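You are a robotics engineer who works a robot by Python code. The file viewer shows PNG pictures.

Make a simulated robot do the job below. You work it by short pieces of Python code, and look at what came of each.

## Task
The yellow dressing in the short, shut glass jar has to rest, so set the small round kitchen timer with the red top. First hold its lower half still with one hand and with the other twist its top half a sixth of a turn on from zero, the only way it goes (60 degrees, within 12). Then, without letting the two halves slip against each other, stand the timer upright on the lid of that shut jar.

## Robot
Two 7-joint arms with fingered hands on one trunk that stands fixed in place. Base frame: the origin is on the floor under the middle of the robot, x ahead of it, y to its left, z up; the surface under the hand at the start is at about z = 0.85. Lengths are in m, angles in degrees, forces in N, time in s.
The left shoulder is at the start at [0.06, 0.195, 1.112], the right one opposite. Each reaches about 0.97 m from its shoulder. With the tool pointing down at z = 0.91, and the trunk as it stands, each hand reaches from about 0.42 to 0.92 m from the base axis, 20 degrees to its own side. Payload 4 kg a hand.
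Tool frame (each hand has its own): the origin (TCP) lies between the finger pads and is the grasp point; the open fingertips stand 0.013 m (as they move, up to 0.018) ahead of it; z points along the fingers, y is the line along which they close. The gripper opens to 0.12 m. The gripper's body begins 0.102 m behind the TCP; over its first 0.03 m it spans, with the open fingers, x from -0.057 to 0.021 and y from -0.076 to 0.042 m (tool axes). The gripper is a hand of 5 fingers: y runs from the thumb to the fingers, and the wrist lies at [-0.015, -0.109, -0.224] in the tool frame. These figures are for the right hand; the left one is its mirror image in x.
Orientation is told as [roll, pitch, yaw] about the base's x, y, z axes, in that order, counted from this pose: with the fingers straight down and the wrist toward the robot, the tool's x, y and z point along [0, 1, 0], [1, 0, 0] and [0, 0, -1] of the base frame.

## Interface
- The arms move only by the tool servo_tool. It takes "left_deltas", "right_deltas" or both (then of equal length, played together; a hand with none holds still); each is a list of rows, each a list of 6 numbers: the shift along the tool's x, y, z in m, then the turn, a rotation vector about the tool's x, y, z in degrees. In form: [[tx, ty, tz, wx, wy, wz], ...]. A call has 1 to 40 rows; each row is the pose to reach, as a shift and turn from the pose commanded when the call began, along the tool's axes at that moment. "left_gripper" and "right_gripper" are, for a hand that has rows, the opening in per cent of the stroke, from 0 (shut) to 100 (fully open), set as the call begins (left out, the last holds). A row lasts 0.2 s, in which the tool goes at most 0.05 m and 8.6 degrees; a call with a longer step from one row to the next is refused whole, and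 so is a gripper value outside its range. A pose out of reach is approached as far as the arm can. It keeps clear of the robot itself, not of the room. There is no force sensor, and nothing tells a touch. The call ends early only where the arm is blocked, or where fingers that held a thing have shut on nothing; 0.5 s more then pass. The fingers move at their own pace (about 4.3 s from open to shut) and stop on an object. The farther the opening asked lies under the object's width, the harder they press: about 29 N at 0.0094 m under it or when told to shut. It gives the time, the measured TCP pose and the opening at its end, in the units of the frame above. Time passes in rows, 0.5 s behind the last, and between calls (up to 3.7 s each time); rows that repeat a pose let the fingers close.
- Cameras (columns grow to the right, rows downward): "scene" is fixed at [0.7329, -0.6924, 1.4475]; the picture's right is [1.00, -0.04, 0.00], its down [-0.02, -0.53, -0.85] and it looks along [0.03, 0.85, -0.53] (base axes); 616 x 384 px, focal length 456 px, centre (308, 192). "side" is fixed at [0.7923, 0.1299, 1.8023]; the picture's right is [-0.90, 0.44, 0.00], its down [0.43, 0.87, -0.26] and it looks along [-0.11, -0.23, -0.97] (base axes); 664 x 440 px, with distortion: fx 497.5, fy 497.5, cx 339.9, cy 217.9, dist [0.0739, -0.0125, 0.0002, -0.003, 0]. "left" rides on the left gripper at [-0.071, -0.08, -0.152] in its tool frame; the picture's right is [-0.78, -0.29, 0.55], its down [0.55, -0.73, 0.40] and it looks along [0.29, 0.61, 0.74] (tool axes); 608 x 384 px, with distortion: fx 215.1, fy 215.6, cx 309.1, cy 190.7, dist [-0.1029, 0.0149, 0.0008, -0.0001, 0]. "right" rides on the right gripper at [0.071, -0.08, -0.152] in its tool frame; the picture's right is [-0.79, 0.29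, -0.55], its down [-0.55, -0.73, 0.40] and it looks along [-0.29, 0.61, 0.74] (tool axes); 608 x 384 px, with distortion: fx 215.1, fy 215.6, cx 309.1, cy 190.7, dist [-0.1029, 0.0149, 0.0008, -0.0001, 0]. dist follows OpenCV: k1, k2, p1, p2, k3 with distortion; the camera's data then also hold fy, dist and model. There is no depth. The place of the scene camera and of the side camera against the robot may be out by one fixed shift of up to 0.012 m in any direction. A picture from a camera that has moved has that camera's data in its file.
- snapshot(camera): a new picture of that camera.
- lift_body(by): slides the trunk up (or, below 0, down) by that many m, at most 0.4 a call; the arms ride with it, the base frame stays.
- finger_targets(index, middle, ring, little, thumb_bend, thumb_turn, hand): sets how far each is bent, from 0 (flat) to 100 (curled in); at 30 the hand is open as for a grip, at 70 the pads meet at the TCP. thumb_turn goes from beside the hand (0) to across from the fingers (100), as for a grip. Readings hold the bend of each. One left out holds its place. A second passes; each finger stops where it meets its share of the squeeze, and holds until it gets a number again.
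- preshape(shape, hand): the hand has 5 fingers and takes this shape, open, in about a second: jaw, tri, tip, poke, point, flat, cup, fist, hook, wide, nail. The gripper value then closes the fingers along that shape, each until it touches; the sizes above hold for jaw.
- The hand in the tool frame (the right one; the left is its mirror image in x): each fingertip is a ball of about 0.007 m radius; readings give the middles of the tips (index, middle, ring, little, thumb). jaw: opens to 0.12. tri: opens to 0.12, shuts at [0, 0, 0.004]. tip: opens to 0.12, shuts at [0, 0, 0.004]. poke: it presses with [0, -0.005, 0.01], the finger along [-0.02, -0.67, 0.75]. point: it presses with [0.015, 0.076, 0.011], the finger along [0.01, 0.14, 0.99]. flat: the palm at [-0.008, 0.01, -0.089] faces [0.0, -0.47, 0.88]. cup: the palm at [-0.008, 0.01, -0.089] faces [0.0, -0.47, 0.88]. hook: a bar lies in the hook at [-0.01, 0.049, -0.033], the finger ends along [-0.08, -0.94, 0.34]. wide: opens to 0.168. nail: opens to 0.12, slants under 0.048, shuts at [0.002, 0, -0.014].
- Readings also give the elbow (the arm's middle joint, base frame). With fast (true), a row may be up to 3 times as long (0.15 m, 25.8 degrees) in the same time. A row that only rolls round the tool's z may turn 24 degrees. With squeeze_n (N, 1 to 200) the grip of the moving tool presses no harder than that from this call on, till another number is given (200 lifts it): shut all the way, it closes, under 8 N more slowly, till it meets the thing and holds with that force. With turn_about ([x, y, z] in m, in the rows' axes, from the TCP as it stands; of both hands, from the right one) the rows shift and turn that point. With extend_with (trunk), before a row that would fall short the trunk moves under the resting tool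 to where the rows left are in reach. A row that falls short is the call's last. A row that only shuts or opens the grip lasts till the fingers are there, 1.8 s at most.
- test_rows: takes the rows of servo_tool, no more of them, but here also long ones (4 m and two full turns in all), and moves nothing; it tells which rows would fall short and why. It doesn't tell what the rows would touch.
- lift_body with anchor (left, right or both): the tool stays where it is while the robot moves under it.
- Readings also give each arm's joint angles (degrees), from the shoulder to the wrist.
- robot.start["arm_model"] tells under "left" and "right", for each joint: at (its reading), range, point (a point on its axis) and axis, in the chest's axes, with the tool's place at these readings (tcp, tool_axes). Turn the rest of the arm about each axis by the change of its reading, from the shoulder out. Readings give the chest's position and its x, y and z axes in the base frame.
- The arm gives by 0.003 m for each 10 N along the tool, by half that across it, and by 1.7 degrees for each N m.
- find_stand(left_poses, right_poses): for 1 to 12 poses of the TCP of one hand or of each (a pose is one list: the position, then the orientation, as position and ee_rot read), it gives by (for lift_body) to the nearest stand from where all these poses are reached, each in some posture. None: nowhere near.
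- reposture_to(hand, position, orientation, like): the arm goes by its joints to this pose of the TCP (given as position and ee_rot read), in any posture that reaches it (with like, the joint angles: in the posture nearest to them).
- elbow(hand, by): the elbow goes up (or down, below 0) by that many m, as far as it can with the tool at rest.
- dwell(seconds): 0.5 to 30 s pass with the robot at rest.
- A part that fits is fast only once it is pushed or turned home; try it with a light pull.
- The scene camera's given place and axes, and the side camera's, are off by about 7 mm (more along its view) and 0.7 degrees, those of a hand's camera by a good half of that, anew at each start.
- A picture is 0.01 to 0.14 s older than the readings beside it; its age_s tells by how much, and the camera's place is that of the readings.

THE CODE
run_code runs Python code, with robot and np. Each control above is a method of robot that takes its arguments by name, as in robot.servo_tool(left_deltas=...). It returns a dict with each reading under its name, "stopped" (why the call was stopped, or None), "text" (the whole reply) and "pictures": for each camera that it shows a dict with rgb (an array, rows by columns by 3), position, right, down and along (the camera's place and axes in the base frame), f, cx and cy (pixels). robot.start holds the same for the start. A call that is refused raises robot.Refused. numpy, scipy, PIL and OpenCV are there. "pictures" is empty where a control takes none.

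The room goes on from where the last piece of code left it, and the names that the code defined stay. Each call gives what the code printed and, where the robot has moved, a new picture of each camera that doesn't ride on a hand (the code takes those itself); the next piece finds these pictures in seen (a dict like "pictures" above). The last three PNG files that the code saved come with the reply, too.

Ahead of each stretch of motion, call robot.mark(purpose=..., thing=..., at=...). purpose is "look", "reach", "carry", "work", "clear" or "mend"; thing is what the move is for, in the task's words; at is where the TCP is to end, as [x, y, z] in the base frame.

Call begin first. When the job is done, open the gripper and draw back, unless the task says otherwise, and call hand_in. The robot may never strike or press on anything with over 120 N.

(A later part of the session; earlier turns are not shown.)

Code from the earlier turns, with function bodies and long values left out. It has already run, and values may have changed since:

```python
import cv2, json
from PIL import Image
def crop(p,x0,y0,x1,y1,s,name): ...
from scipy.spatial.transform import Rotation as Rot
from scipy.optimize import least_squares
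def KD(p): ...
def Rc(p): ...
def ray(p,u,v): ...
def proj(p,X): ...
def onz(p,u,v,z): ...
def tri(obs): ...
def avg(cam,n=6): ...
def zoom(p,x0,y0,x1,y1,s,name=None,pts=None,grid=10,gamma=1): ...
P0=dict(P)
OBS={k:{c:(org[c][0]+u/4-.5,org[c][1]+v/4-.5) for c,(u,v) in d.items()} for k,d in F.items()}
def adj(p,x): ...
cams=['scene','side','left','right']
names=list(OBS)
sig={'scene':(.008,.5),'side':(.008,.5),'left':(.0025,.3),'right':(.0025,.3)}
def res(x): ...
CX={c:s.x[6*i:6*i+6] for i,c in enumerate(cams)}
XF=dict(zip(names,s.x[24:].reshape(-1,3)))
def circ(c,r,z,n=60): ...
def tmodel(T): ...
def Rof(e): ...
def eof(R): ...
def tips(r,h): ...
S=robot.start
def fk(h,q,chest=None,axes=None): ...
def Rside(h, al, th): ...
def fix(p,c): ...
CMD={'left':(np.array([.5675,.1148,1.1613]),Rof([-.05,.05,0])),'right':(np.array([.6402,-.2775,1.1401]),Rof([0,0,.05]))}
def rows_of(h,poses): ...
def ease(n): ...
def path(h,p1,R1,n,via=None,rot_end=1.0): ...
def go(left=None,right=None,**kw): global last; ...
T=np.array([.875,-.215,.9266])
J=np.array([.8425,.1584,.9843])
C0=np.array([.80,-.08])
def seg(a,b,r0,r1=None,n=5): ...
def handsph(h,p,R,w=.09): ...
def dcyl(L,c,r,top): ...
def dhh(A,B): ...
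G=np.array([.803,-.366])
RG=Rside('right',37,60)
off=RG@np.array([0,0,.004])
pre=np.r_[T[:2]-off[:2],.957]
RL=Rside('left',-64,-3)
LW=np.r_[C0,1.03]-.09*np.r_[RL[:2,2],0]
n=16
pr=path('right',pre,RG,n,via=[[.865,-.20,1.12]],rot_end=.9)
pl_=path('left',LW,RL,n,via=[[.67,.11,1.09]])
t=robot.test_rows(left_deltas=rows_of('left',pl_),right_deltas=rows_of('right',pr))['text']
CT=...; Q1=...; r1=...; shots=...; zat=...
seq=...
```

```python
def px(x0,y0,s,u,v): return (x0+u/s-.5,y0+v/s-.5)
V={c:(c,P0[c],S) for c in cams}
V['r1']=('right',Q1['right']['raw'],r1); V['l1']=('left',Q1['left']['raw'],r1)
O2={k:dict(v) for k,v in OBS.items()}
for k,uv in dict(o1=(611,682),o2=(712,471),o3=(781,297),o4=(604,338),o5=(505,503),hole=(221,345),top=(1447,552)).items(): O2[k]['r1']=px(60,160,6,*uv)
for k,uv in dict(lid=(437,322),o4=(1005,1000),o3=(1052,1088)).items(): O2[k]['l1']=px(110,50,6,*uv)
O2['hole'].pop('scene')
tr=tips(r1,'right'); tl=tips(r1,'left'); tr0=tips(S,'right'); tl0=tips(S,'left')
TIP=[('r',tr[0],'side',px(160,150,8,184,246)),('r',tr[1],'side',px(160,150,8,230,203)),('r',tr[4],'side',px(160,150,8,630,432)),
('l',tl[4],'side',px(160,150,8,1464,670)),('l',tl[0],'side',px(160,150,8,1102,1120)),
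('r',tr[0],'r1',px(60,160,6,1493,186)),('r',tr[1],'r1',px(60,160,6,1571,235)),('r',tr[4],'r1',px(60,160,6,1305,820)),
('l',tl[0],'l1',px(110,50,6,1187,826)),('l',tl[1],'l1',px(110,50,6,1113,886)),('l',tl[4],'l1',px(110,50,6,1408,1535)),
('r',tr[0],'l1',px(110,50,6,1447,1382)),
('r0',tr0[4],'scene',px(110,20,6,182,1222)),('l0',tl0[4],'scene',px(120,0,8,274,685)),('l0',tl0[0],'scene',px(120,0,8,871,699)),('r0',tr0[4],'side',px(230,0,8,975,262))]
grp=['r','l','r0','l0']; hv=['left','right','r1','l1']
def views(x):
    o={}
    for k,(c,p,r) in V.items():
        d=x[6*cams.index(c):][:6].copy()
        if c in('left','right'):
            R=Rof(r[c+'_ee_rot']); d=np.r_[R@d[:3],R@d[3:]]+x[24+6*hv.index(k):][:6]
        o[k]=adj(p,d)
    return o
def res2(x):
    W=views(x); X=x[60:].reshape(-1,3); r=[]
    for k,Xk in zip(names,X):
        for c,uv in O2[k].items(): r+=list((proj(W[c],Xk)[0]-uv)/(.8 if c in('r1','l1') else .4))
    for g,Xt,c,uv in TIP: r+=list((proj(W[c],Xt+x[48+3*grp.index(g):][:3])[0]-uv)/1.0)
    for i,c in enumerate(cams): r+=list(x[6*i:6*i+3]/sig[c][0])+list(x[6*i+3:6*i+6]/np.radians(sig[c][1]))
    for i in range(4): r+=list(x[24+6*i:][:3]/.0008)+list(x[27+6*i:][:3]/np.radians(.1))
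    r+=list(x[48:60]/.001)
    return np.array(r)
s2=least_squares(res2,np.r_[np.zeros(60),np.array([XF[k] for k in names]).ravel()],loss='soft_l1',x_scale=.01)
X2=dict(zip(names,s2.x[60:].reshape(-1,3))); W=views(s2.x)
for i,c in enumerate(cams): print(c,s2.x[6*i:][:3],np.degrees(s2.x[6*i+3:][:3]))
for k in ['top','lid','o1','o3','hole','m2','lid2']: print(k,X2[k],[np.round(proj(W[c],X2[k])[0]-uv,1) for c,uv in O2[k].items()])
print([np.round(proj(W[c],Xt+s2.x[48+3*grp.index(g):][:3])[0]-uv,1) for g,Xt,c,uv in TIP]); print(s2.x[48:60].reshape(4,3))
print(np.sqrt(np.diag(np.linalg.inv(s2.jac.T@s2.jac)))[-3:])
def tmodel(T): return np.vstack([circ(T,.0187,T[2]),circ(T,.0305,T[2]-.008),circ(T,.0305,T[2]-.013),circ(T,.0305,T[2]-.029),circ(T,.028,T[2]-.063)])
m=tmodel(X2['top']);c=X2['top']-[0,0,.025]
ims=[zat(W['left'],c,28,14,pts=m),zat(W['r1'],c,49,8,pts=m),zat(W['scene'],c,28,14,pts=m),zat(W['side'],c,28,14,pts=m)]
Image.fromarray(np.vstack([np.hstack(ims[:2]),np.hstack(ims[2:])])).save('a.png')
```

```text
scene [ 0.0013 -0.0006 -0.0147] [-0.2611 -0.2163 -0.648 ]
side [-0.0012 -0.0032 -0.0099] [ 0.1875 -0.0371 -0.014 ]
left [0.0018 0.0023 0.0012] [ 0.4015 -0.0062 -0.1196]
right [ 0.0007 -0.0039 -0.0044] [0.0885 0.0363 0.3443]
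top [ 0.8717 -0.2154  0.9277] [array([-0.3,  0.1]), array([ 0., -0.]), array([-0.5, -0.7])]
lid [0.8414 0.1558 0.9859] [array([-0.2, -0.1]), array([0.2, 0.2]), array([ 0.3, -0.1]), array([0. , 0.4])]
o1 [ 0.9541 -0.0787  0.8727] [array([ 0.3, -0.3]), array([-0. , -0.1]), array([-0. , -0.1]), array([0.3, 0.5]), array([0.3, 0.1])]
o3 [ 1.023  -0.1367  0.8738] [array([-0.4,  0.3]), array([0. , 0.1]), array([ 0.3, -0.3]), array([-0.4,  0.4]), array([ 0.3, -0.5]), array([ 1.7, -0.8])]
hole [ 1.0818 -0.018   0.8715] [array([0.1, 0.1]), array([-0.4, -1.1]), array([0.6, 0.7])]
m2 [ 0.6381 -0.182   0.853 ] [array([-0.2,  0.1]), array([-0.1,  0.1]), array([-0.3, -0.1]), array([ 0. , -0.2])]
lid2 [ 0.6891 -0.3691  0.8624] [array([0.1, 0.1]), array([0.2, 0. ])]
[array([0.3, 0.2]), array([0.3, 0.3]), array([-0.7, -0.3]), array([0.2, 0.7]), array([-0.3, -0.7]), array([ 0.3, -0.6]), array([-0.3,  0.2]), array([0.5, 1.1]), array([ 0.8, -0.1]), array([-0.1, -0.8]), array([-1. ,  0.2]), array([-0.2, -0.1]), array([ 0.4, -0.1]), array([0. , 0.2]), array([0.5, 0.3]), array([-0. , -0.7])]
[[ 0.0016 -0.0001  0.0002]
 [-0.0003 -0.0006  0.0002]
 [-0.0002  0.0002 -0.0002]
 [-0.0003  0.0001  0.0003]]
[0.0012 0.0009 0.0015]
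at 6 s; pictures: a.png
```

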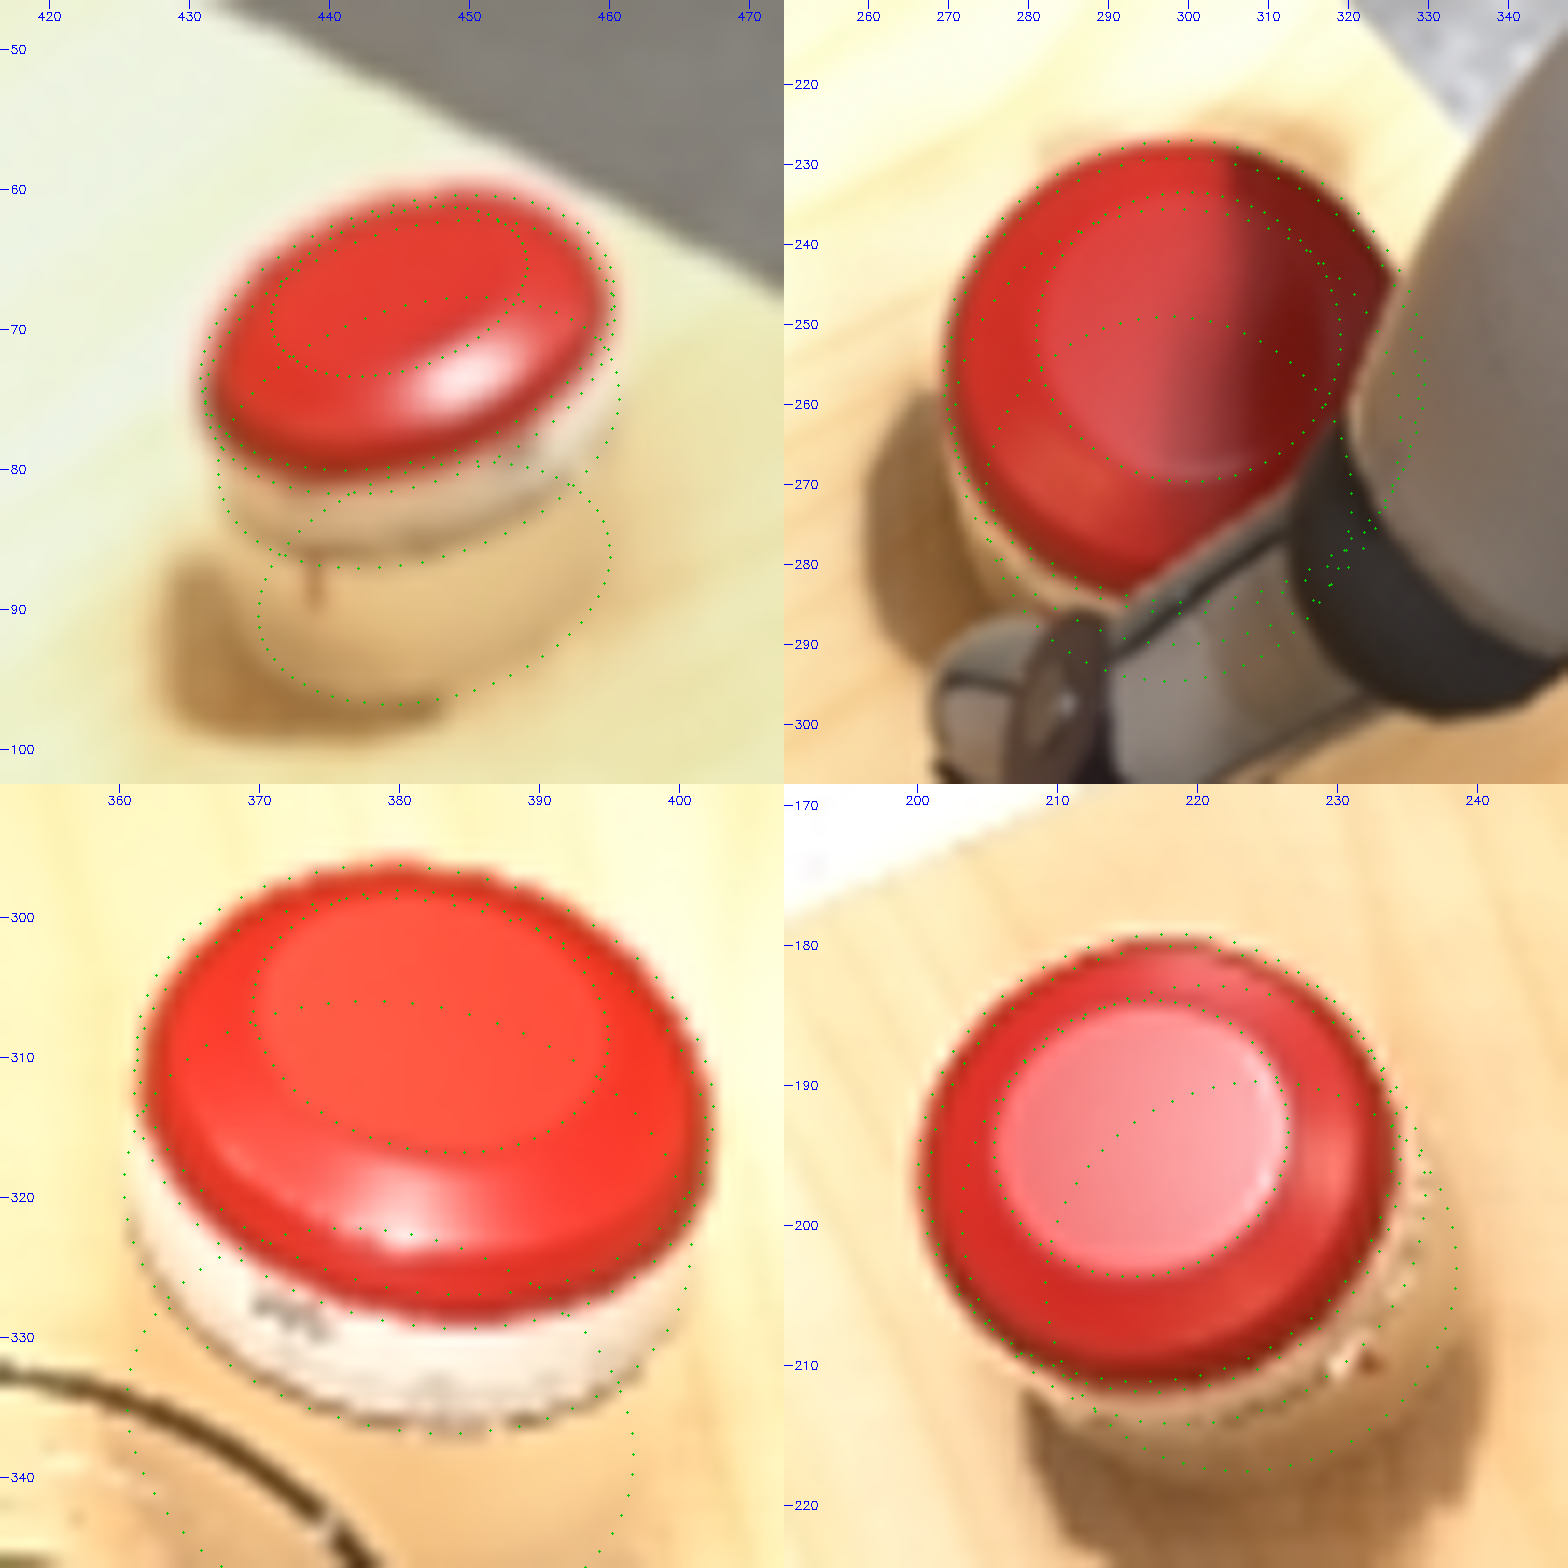

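```python
for i,c in enumerate(cams):
    d=s2.x[6*i:][:6]
    if c in CT: CT[c]=(d[:3].copy(),d[3:].copy())
    else: CX[c]=d.copy()
T=np.array([.872,-.2157,.9277]); J=X2['lid'].copy()
gp=np.array([.8708,-.2173,.9153])
robot.mark(purpose='reach',thing='top half of the kitchen timer',at=list(map(float,gp)))
r=go(right=path('right',gp,RG,5),right_gripper=66)
r=go(right=[(gp,RG)]*2,right_gripper=0,squeeze_n=20)
print(r['right_fingertips'],r['right_bend']); print(tips(r,'right'))
Q2=shots(); r2=r
def quad(Qx,c,m,name='a.png',hl=(50,50,40,40),gamma=1):
    ims=[zat(Qx[k],c,h,800//(2*h),pts=m,gamma=gamma) for k,h in zip(['left','right','scene','side'],hl)]
    Image.fromarray(np.vstack([np.hstack(ims[:2]),np.hstack(ims[2:])])).save(name)
quad(Q2,T-[0,0,.015],tmodel(T))
```

```text
stopped None t 8.0 chest [0.0031, 0.0001, 1.1111]
left [0.7583, 0.0015, 1.0316] [-93.1, 0.1, 26.1] err [-0.0023  0.0007  0.0016] [-0.13  0.05  0.1 ] w 0.0967 [1.5, 51.4, 10.9, 105.3, -23.0, -58.4, 75.0] [0.3621, 0.2652, 1.2908]
right [0.871, -0.2189, 0.9178] [29.9, 0.2, -52.9] err [ 0.0002 -0.0016  0.0025] [0.1 0.2 0.1] w 0.0799 [-23.3, 67.1, -39.9, 69.8, -27.6, 10.5, 99.1] [0.3806, -0.1318, 1.2548]
stopped None t 10.1 chest [0.0031, 0.0001, 1.1111]
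left [0.7583, 0.0016, 1.0316] [-93.1, 0.1, 26.1] err [-0.0023  0.0008  0.0016] [-0.13  0.05  0.1 ] w 0.0967 [1.5, 51.4, 10.9, 105.3, -23.0, -58.4, 75.0] [0.3621, 0.2652, 1.2908]
right [0.8709, -0.219, 0.9176] [29.8, 0.2, -52.9] err [ 0.0001 -0.0017  0.0023] [0.04 0.28 0.1 ] w 0.0524 [-23.3, 67.1, -39.9, 69.8, -27.6, 10.5, 99.1] [0.3806, -0.1318, 1.2548]
[[0.0084, 0.0323, 0.0048], [-0.0089, 0.0329, 0.0049], [-0.0235, -0.0074, -0.0749], [-0.0375, -0.0081, -0.0811], [0.0003, -0.0365, 0.0043]] [53.0, 53.0, 100.0, 100.0, 52.0, 100.0]
[[ 0.8981 -0.2389  0.9175]
 [ 0.8865 -0.2484  0.9088]
 [ 0.8206 -0.248   0.9709]
 [ 0.808  -0.2566  0.9694]
 [ 0.8508 -0.1884  0.9141]]
at 10 s; pictures: scene, side, a.png
```

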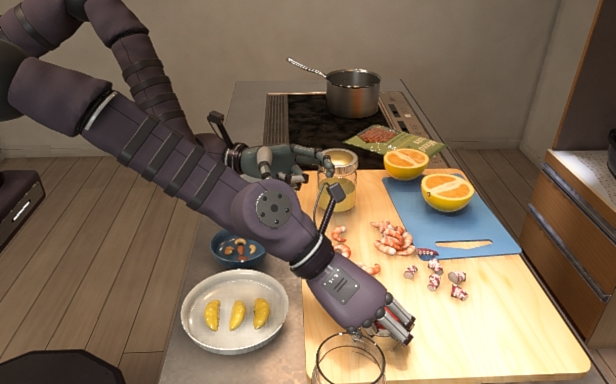

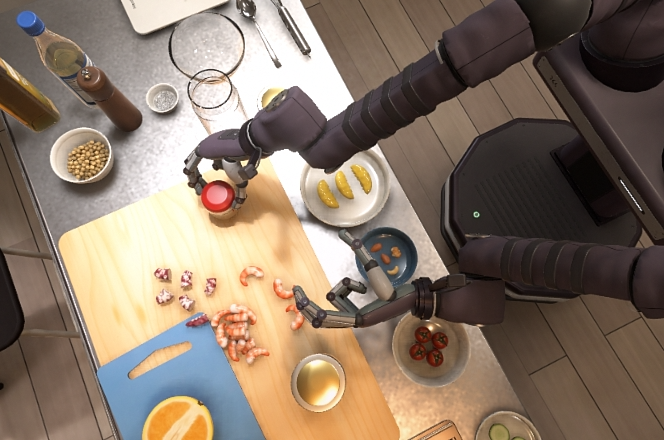

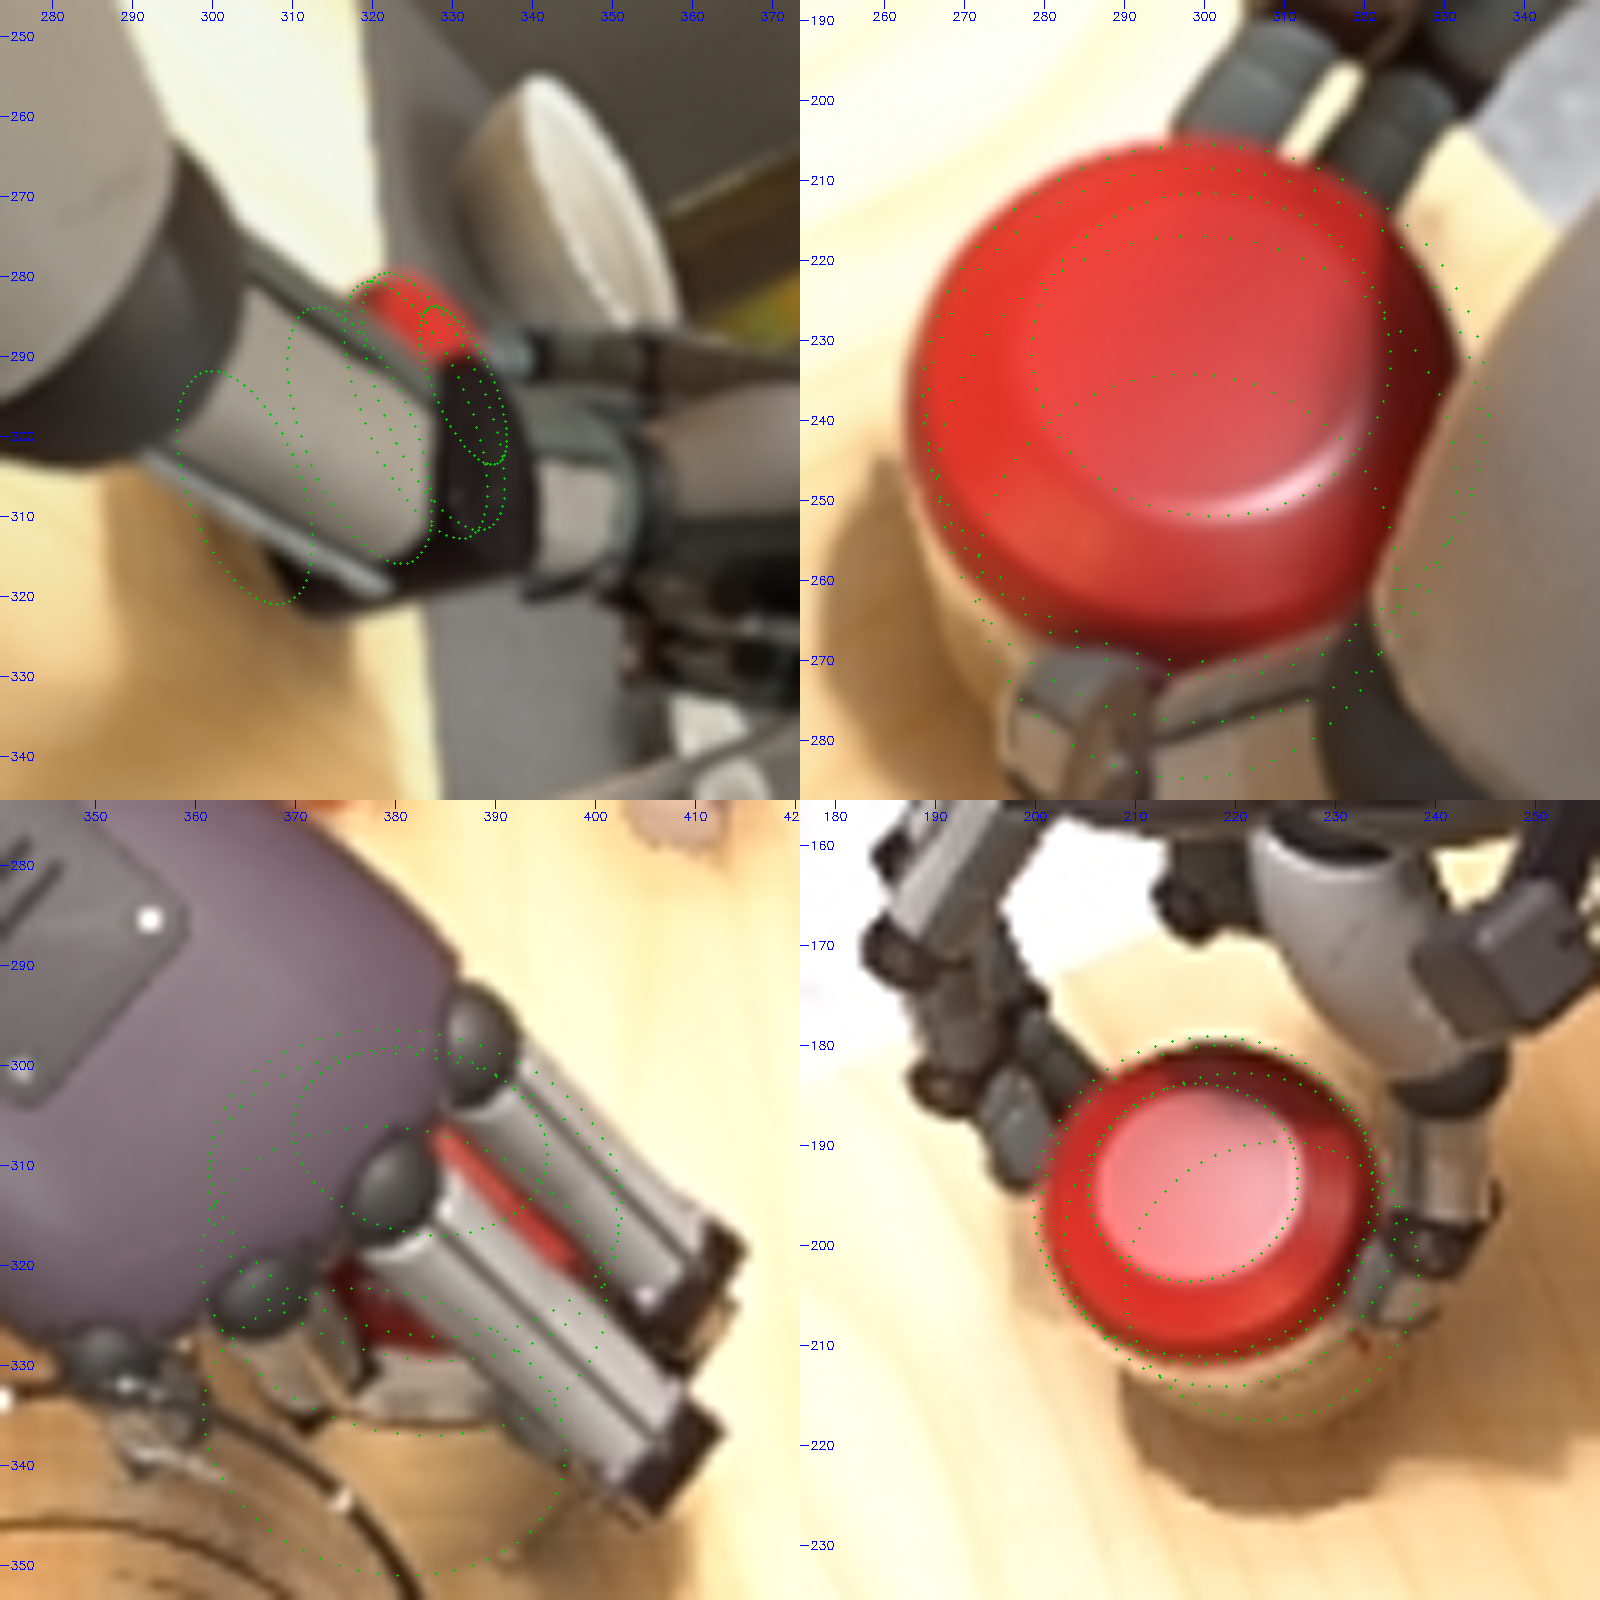

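```python
TL=RG.T@(T-gp)   # timer's top centre in the commanded right tool frame
R85=Rside('right',85,60)
top=np.r_[C0,1.076]
pe=top-R85@TL
pr=path('right',pe,R85,12,via=[gp+[0,0,.06],[.86,-.18,1.06]])
B=handsph('left',*CMD['left'],.097)
cl=[(dcyl(handsph('right',a,R,.06),G+[-.004,0],.046,1.01),dhh(handsph('right',a,R,.06),B)) for a,R in pr]; print(np.min(cl,0))
t=robot.test_rows(right_deltas=rows_of('right',pr))['text']; print(t)
if 'short' not in t and np.min(cl)>.015:
    robot.mark(purpose='carry',thing='kitchen timer',at=list(map(float,pe)))
    r=go(right=pr); print(r['right_fingertips'])
    Q3=shots(); r3=r
    quad(Q3,top-[0,0,.025],tmodel(top),hl=(50,50,50,40))
    zat(Q3['left'],top-[0,0,.03],45,14,name='b.png')
```

```text
[0.0208 0.0649]
every row is in reach
right fingertips at the last pose, as now bent (base frame): [[0.833, -0.075, 1.065], [0.832, -0.09, 1.056], [0.786, -0.14, 1.118], [0.785, -0.154, 1.116], [0.763, -0.077, 1.061]]
stopped None t 13.0 chest [0.003, -0.0001, 1.1113]
left [0.7583, 0.0014, 1.0316] [-93.1, 0.1, 26.1] err [-0.0023  0.0006  0.0016] [-0.13  0.05  0.1 ] w 0.0967 [1.5, 51.5, 10.9, 105.2, -23.1, -58.4, 75.0] [0.3621, 0.2652, 1.2908]
right [0.7993, -0.0832, 1.0646] [30.0, -0.1, -5.1] err [-0.0011 -0.0012  0.001 ] [-0.01 -0.1  -0.1 ] w 0.0525 [4.0, 43.5, 22.6, 74.7, -34.7, 26.7, 41.1] [0.3248, -0.2789, 1.3269]
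[[0.0084, 0.0323, 0.0048], [-0.0089, 0.0329, 0.0049], [-0.0242, -0.0059, -0.078], [-0.0378, -0.0069, -0.0837], [0.0003, -0.0365, 0.0043]]
at 13 s; pictures: scene, side, a.png, b.png
```

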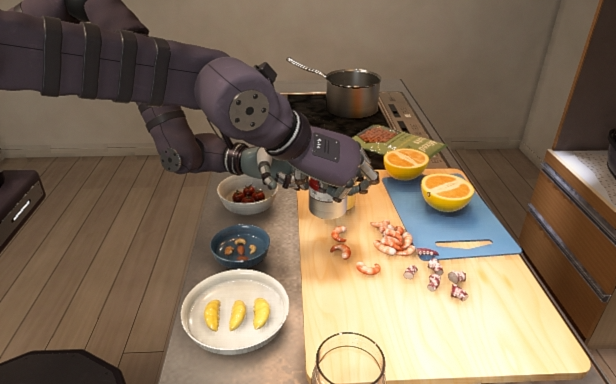

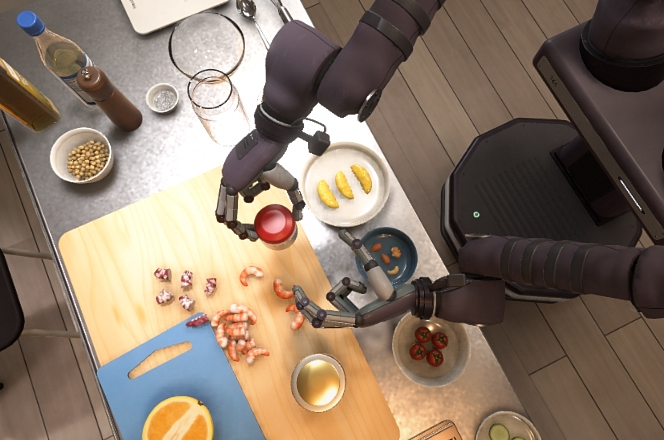

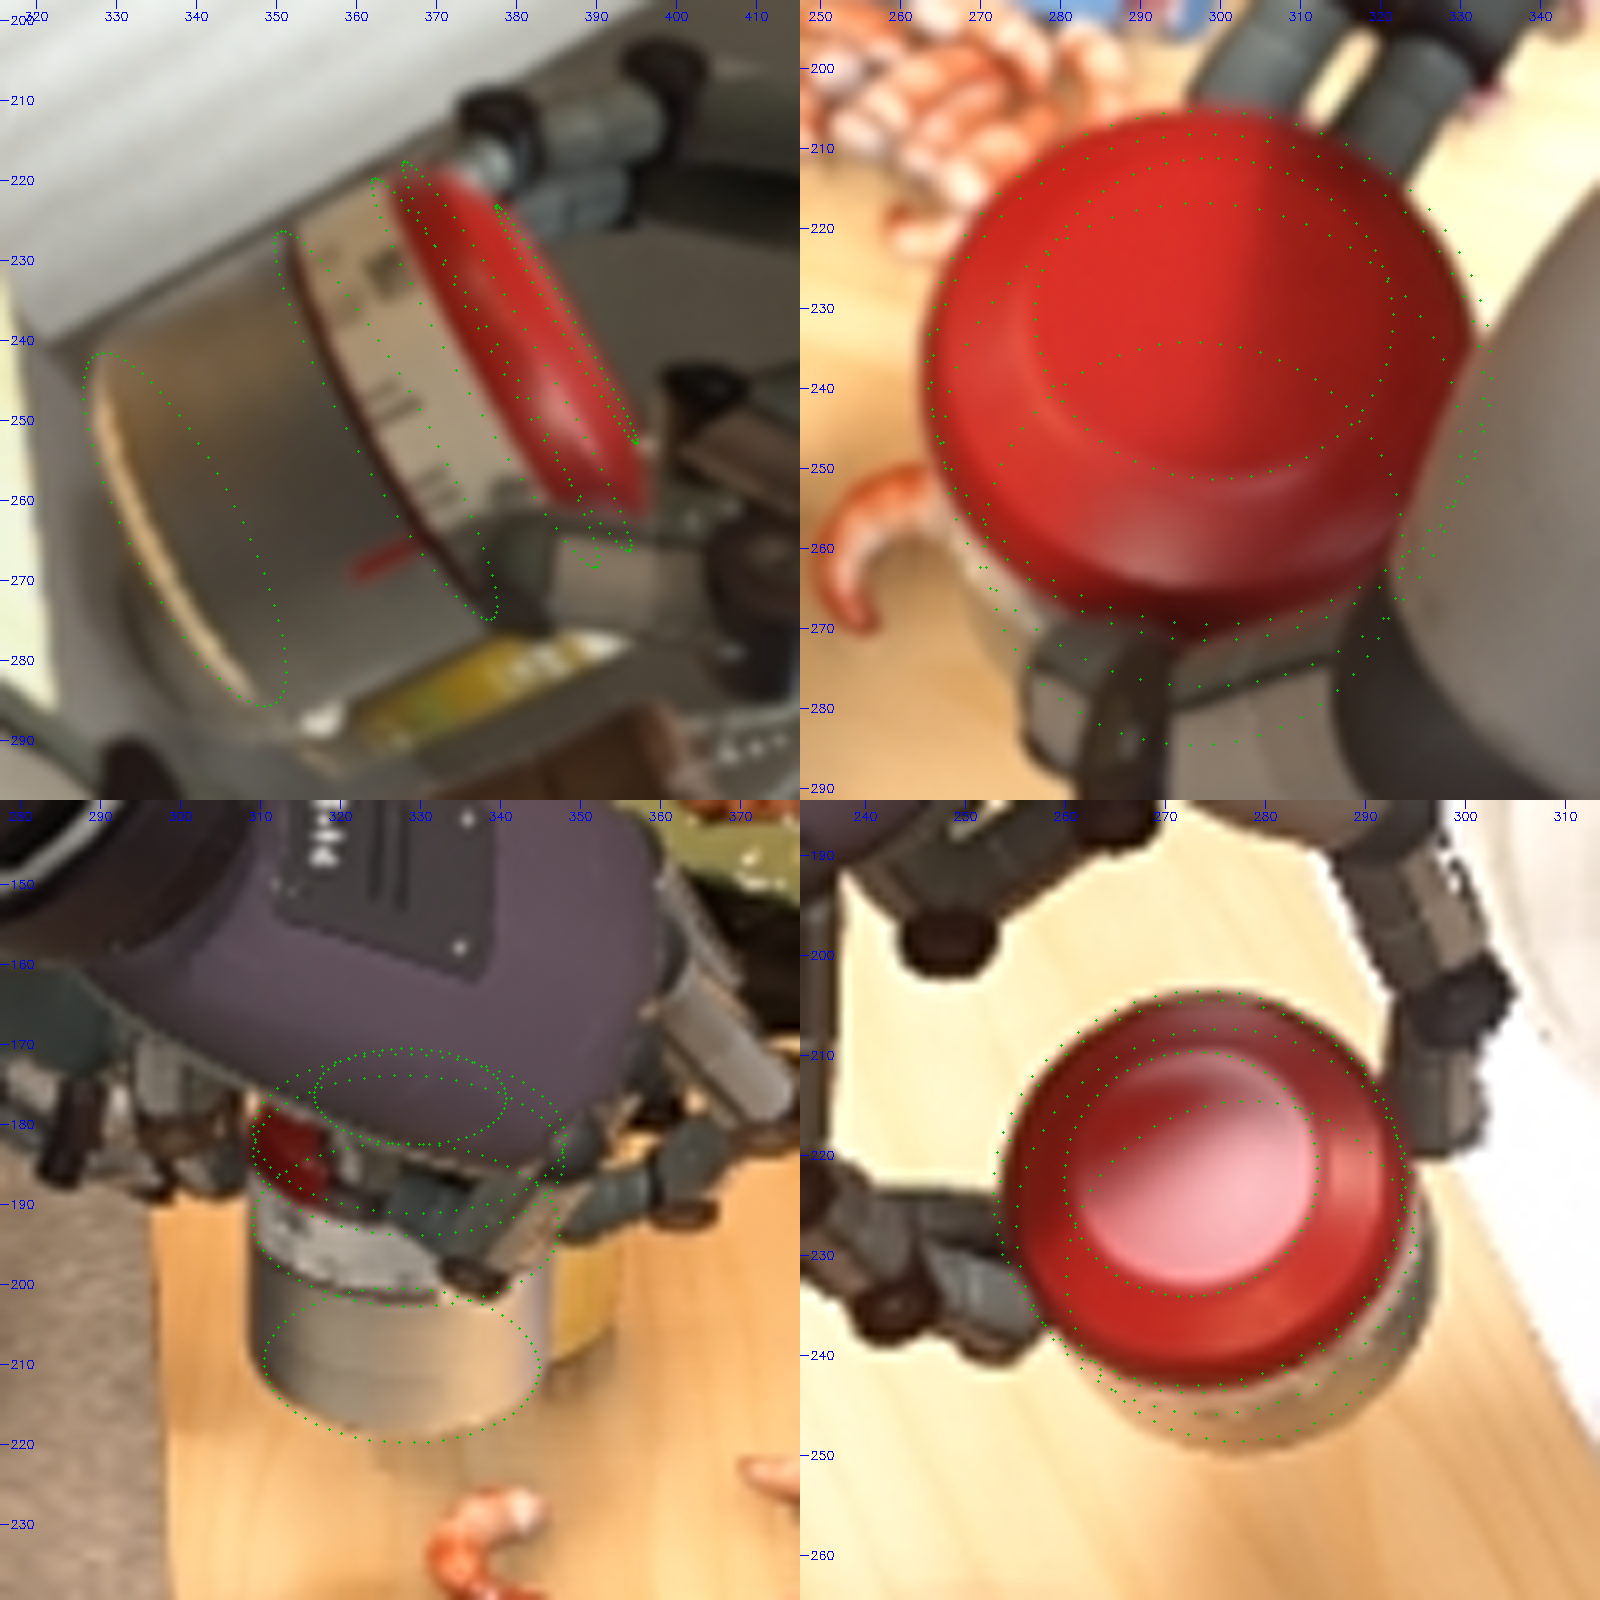

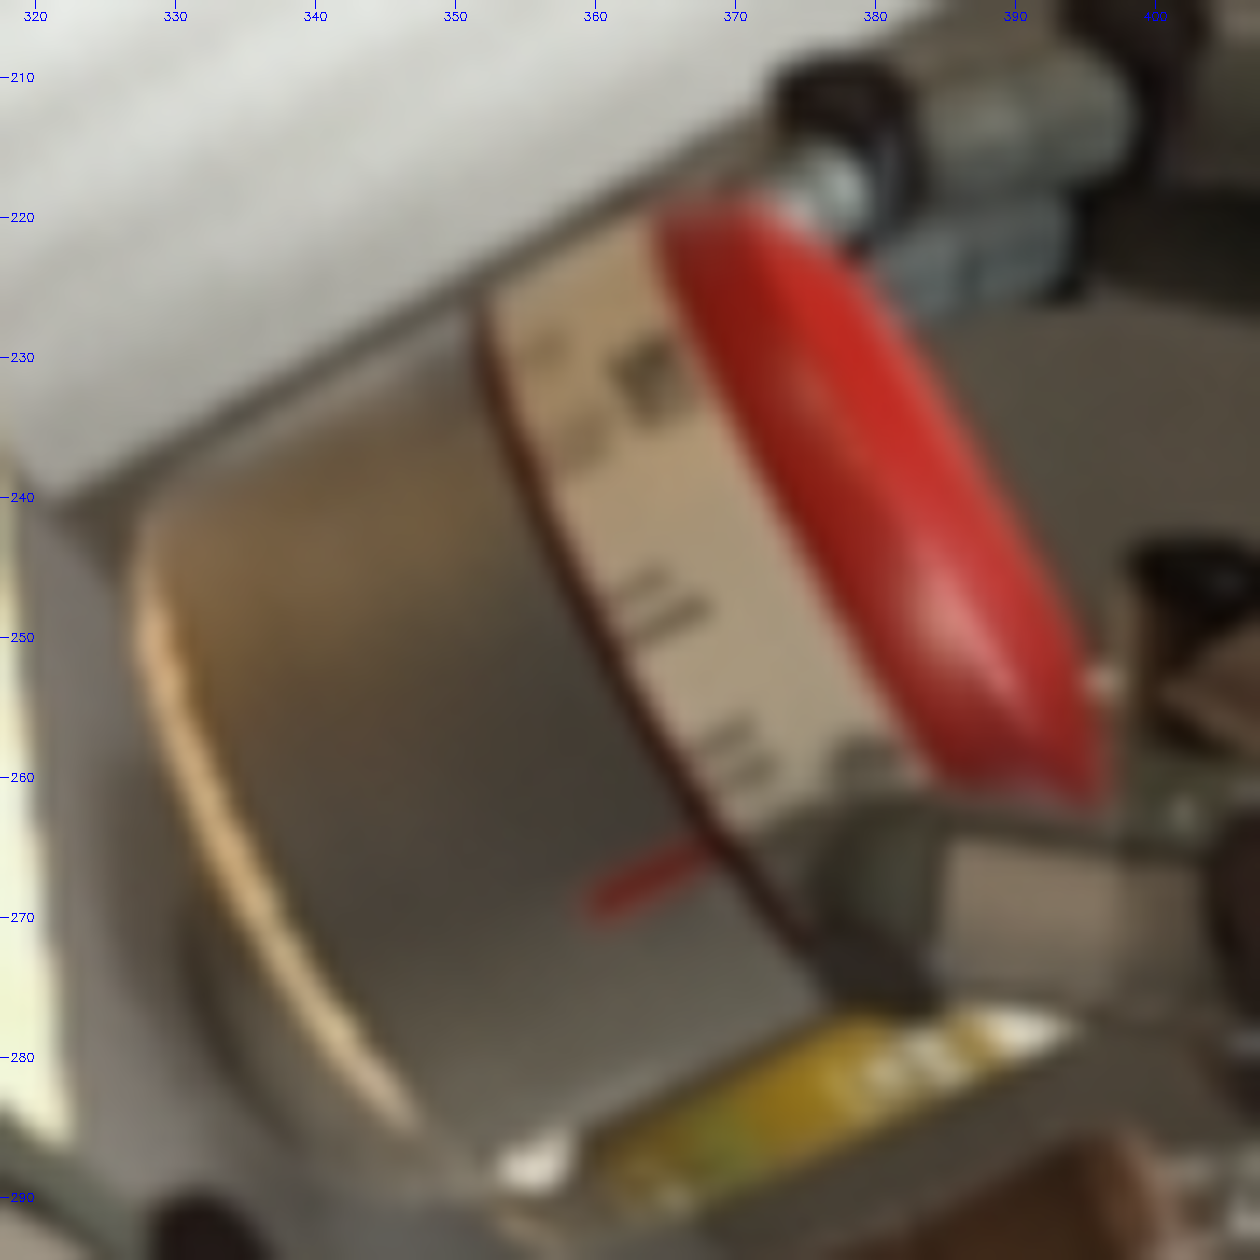

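```python
lg=np.array([.7987,-.0775,1.028])
robot.mark(purpose='reach',thing='lower half of the kitchen timer',at=list(map(float,lg)))
r=go(left=path('left',lg,RL,6),left_gripper=68)
top=np.array([.7987,-.0808,1.076])
Q4=shots(); r4=r
quad(Q4,top-[0,0,.025],np.vstack([tmodel(top)]),hl=(66,66,50,40))
def unwrap(p,top,a0=70,a1=220,R=.03,gamma=.8):
    a=np.radians(np.arange(a0,a1,.125)); z=np.arange(-.005,-.05,-R*np.radians(.125))
    A,Z=np.meshgrid(a,z); X=np.c_[top[0]+R*np.cos(A.ravel()),top[1]+R*np.sin(A.ravel()),top[2]+Z.ravel()]
    uv=proj(p,X).reshape(*A.shape,2).astype(np.float32)
    im=cv2.remap(p['rgb'],uv[...,0],uv[...,1],cv2.INTER_CUBIC); im=((im/255.)**gamma*255).astype(np.uint8)
    for d in range(a0,a1,10):
        x=int((d-a0)*8); cv2.line(im,(x,0),(x,10),(255,255,255),1); cv2.putText(im,str(d),(x-12,24),0,.45,(255,255,255),1)
    return im
Image.fromarray(np.vstack([unwrap(Q3['left'],top),unwrap(Q4['left'],top)])).save('b.png')
Image.fromarray(np.vstack([unwrap(W['scene'],T,190,340,gamma=2.5),unwrap(adj(Q1['scene']['raw'],CX['scene']),T,190,340,gamma=1.5)])).resize((600,688)).save('c.png')
print(tips(r,'left'))
```

```text
stopped None t 15.2 chest [0.0031, -0.0004, 1.1113]
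left [0.7964, -0.0763, 1.0293] [-93.1, 0.1, 26.1] err [-0.0023  0.0012  0.0013] [-0.13  0.05  0.1 ] w 0.0813 [-4.8, 59.6, 13.4, 91.9, -16.3, -52.5, 70.5] [0.3794, 0.2097, 1.2644]
right [0.799, -0.0836, 1.0645] [30.1, -0.1, -5.2] err [-0.0014 -0.0016  0.0009] [ 0.09 -0.11 -0.2 ] w 0.0525 [4.0, 43.4, 22.6, 74.8, -34.6, 26.7, 41.1] [0.3248, -0.2789, 1.3269]
Traceback (most recent call last):
  File "code17", line 7, in <module>
    quad(Q4,top-[0,0,.025],np.vstack([tmodel(top)]),hl=(66,66,50,40))
    ~~~~^^^^^^^^^^^^^^^^^^^^^^^^^^^^^^^^^^^^^^^^^^^^^^^^^^^^^^^^^^^^^
  File "code15", line 15, in quad
    Image.fromarray(np.vstack([np.hstack(ims[:2]),np.hstack(ims[2:])])).save(name)
                    ~~~~~~~~~^^^^^^^^^^^^^^^^^^^^^^^^^^^^^^^^^^^^^^^^^
ValueError: all the input array dimensions except for the concatenation axis must match exactly, but along dimension 1, the array at index 0 has size 1584 and the array at index 1 has size 1600
at 15 s; pictures: scene, side
```

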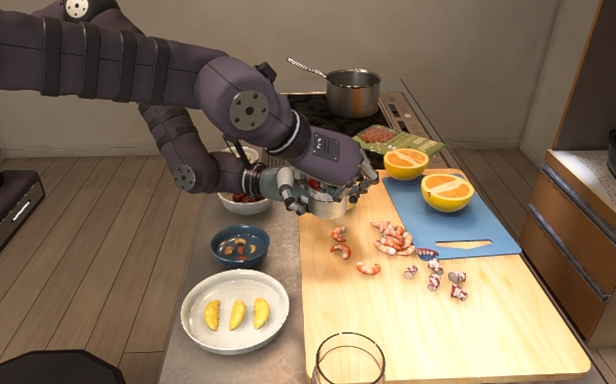

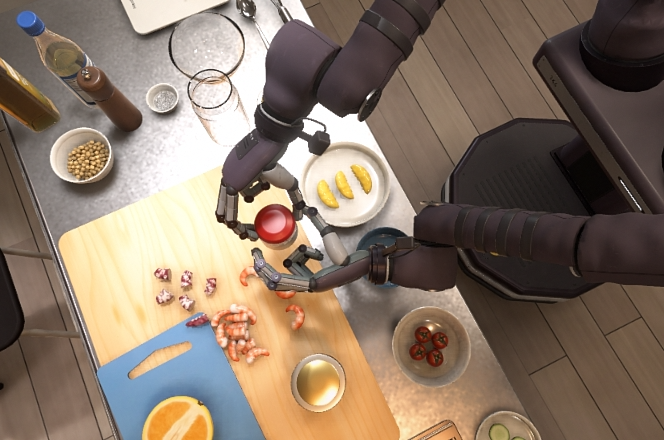

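```python
def quad(Qx,c,m,name='a.png',hl=(50,50,40,40),gamma=1):
    ims=[cv2.resize(zat(Qx[k],c,h,800//(2*h),pts=m,gamma=gamma),(800,800)) for k,h in zip(['left','right','scene','side'],hl)]
    Image.fromarray(np.vstack([np.hstack(ims[:2]),np.hstack(ims[2:])])).save(name)
quad(Q4,top-[0,0,.025],np.vstack([tmodel(top)]),hl=(66,66,50,40))
def unwrap(p,top,a0=70,a1=220,R=.03,gamma=.8):
    a=np.radians(np.arange(a0,a1,.125)); z=np.arange(-.005,-.05,-R*np.radians(.125))
    A,Z=np.meshgrid(a,z); X=np.c_[top[0]+R*np.cos(A.ravel()),top[1]+R*np.sin(A.ravel()),top[2]+Z.ravel()]
    uv=proj(p,X).reshape(*A.shape,2).astype(np.float32)
    im=cv2.remap(p['rgb'],uv[...,0].copy(),uv[...,1].copy(),cv2.INTER_CUBIC); im=((im/255.)**gamma*255).astype(np.uint8)
    for d in range(a0,a1,10):
        x=int((d-a0)*8); cv2.line(im,(x,0),(x,10),(255,255,255),1); cv2.putText(im,str(d),(x-12,24),0,.45,(255,255,255),1)
    return im
Image.fromarray(np.vstack([unwrap(Q3['left'],top),unwrap(Q4['left'],top)])).save('b.png')
Image.fromarray(np.vstack([unwrap(W['scene'],T,190,340,gamma=2.5),unwrap(Q3['scene'],top,190,340,gamma=.8),unwrap(Q4['left'],top)])).resize((450,774),Image.LANCZOS).save('c.png')
print(tips(r,'left'))
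```

```text
[[ 0.8415 -0.0595  1.037 ]
 [ 0.8421 -0.0601  1.0208]
 [ 0.7593 -0.0236  1.0021]
 [ 0.7545 -0.0174  0.9889]
 [ 0.7543 -0.1015  1.0298]]
at 15 s; pictures: a.png, b.png, c.png
```

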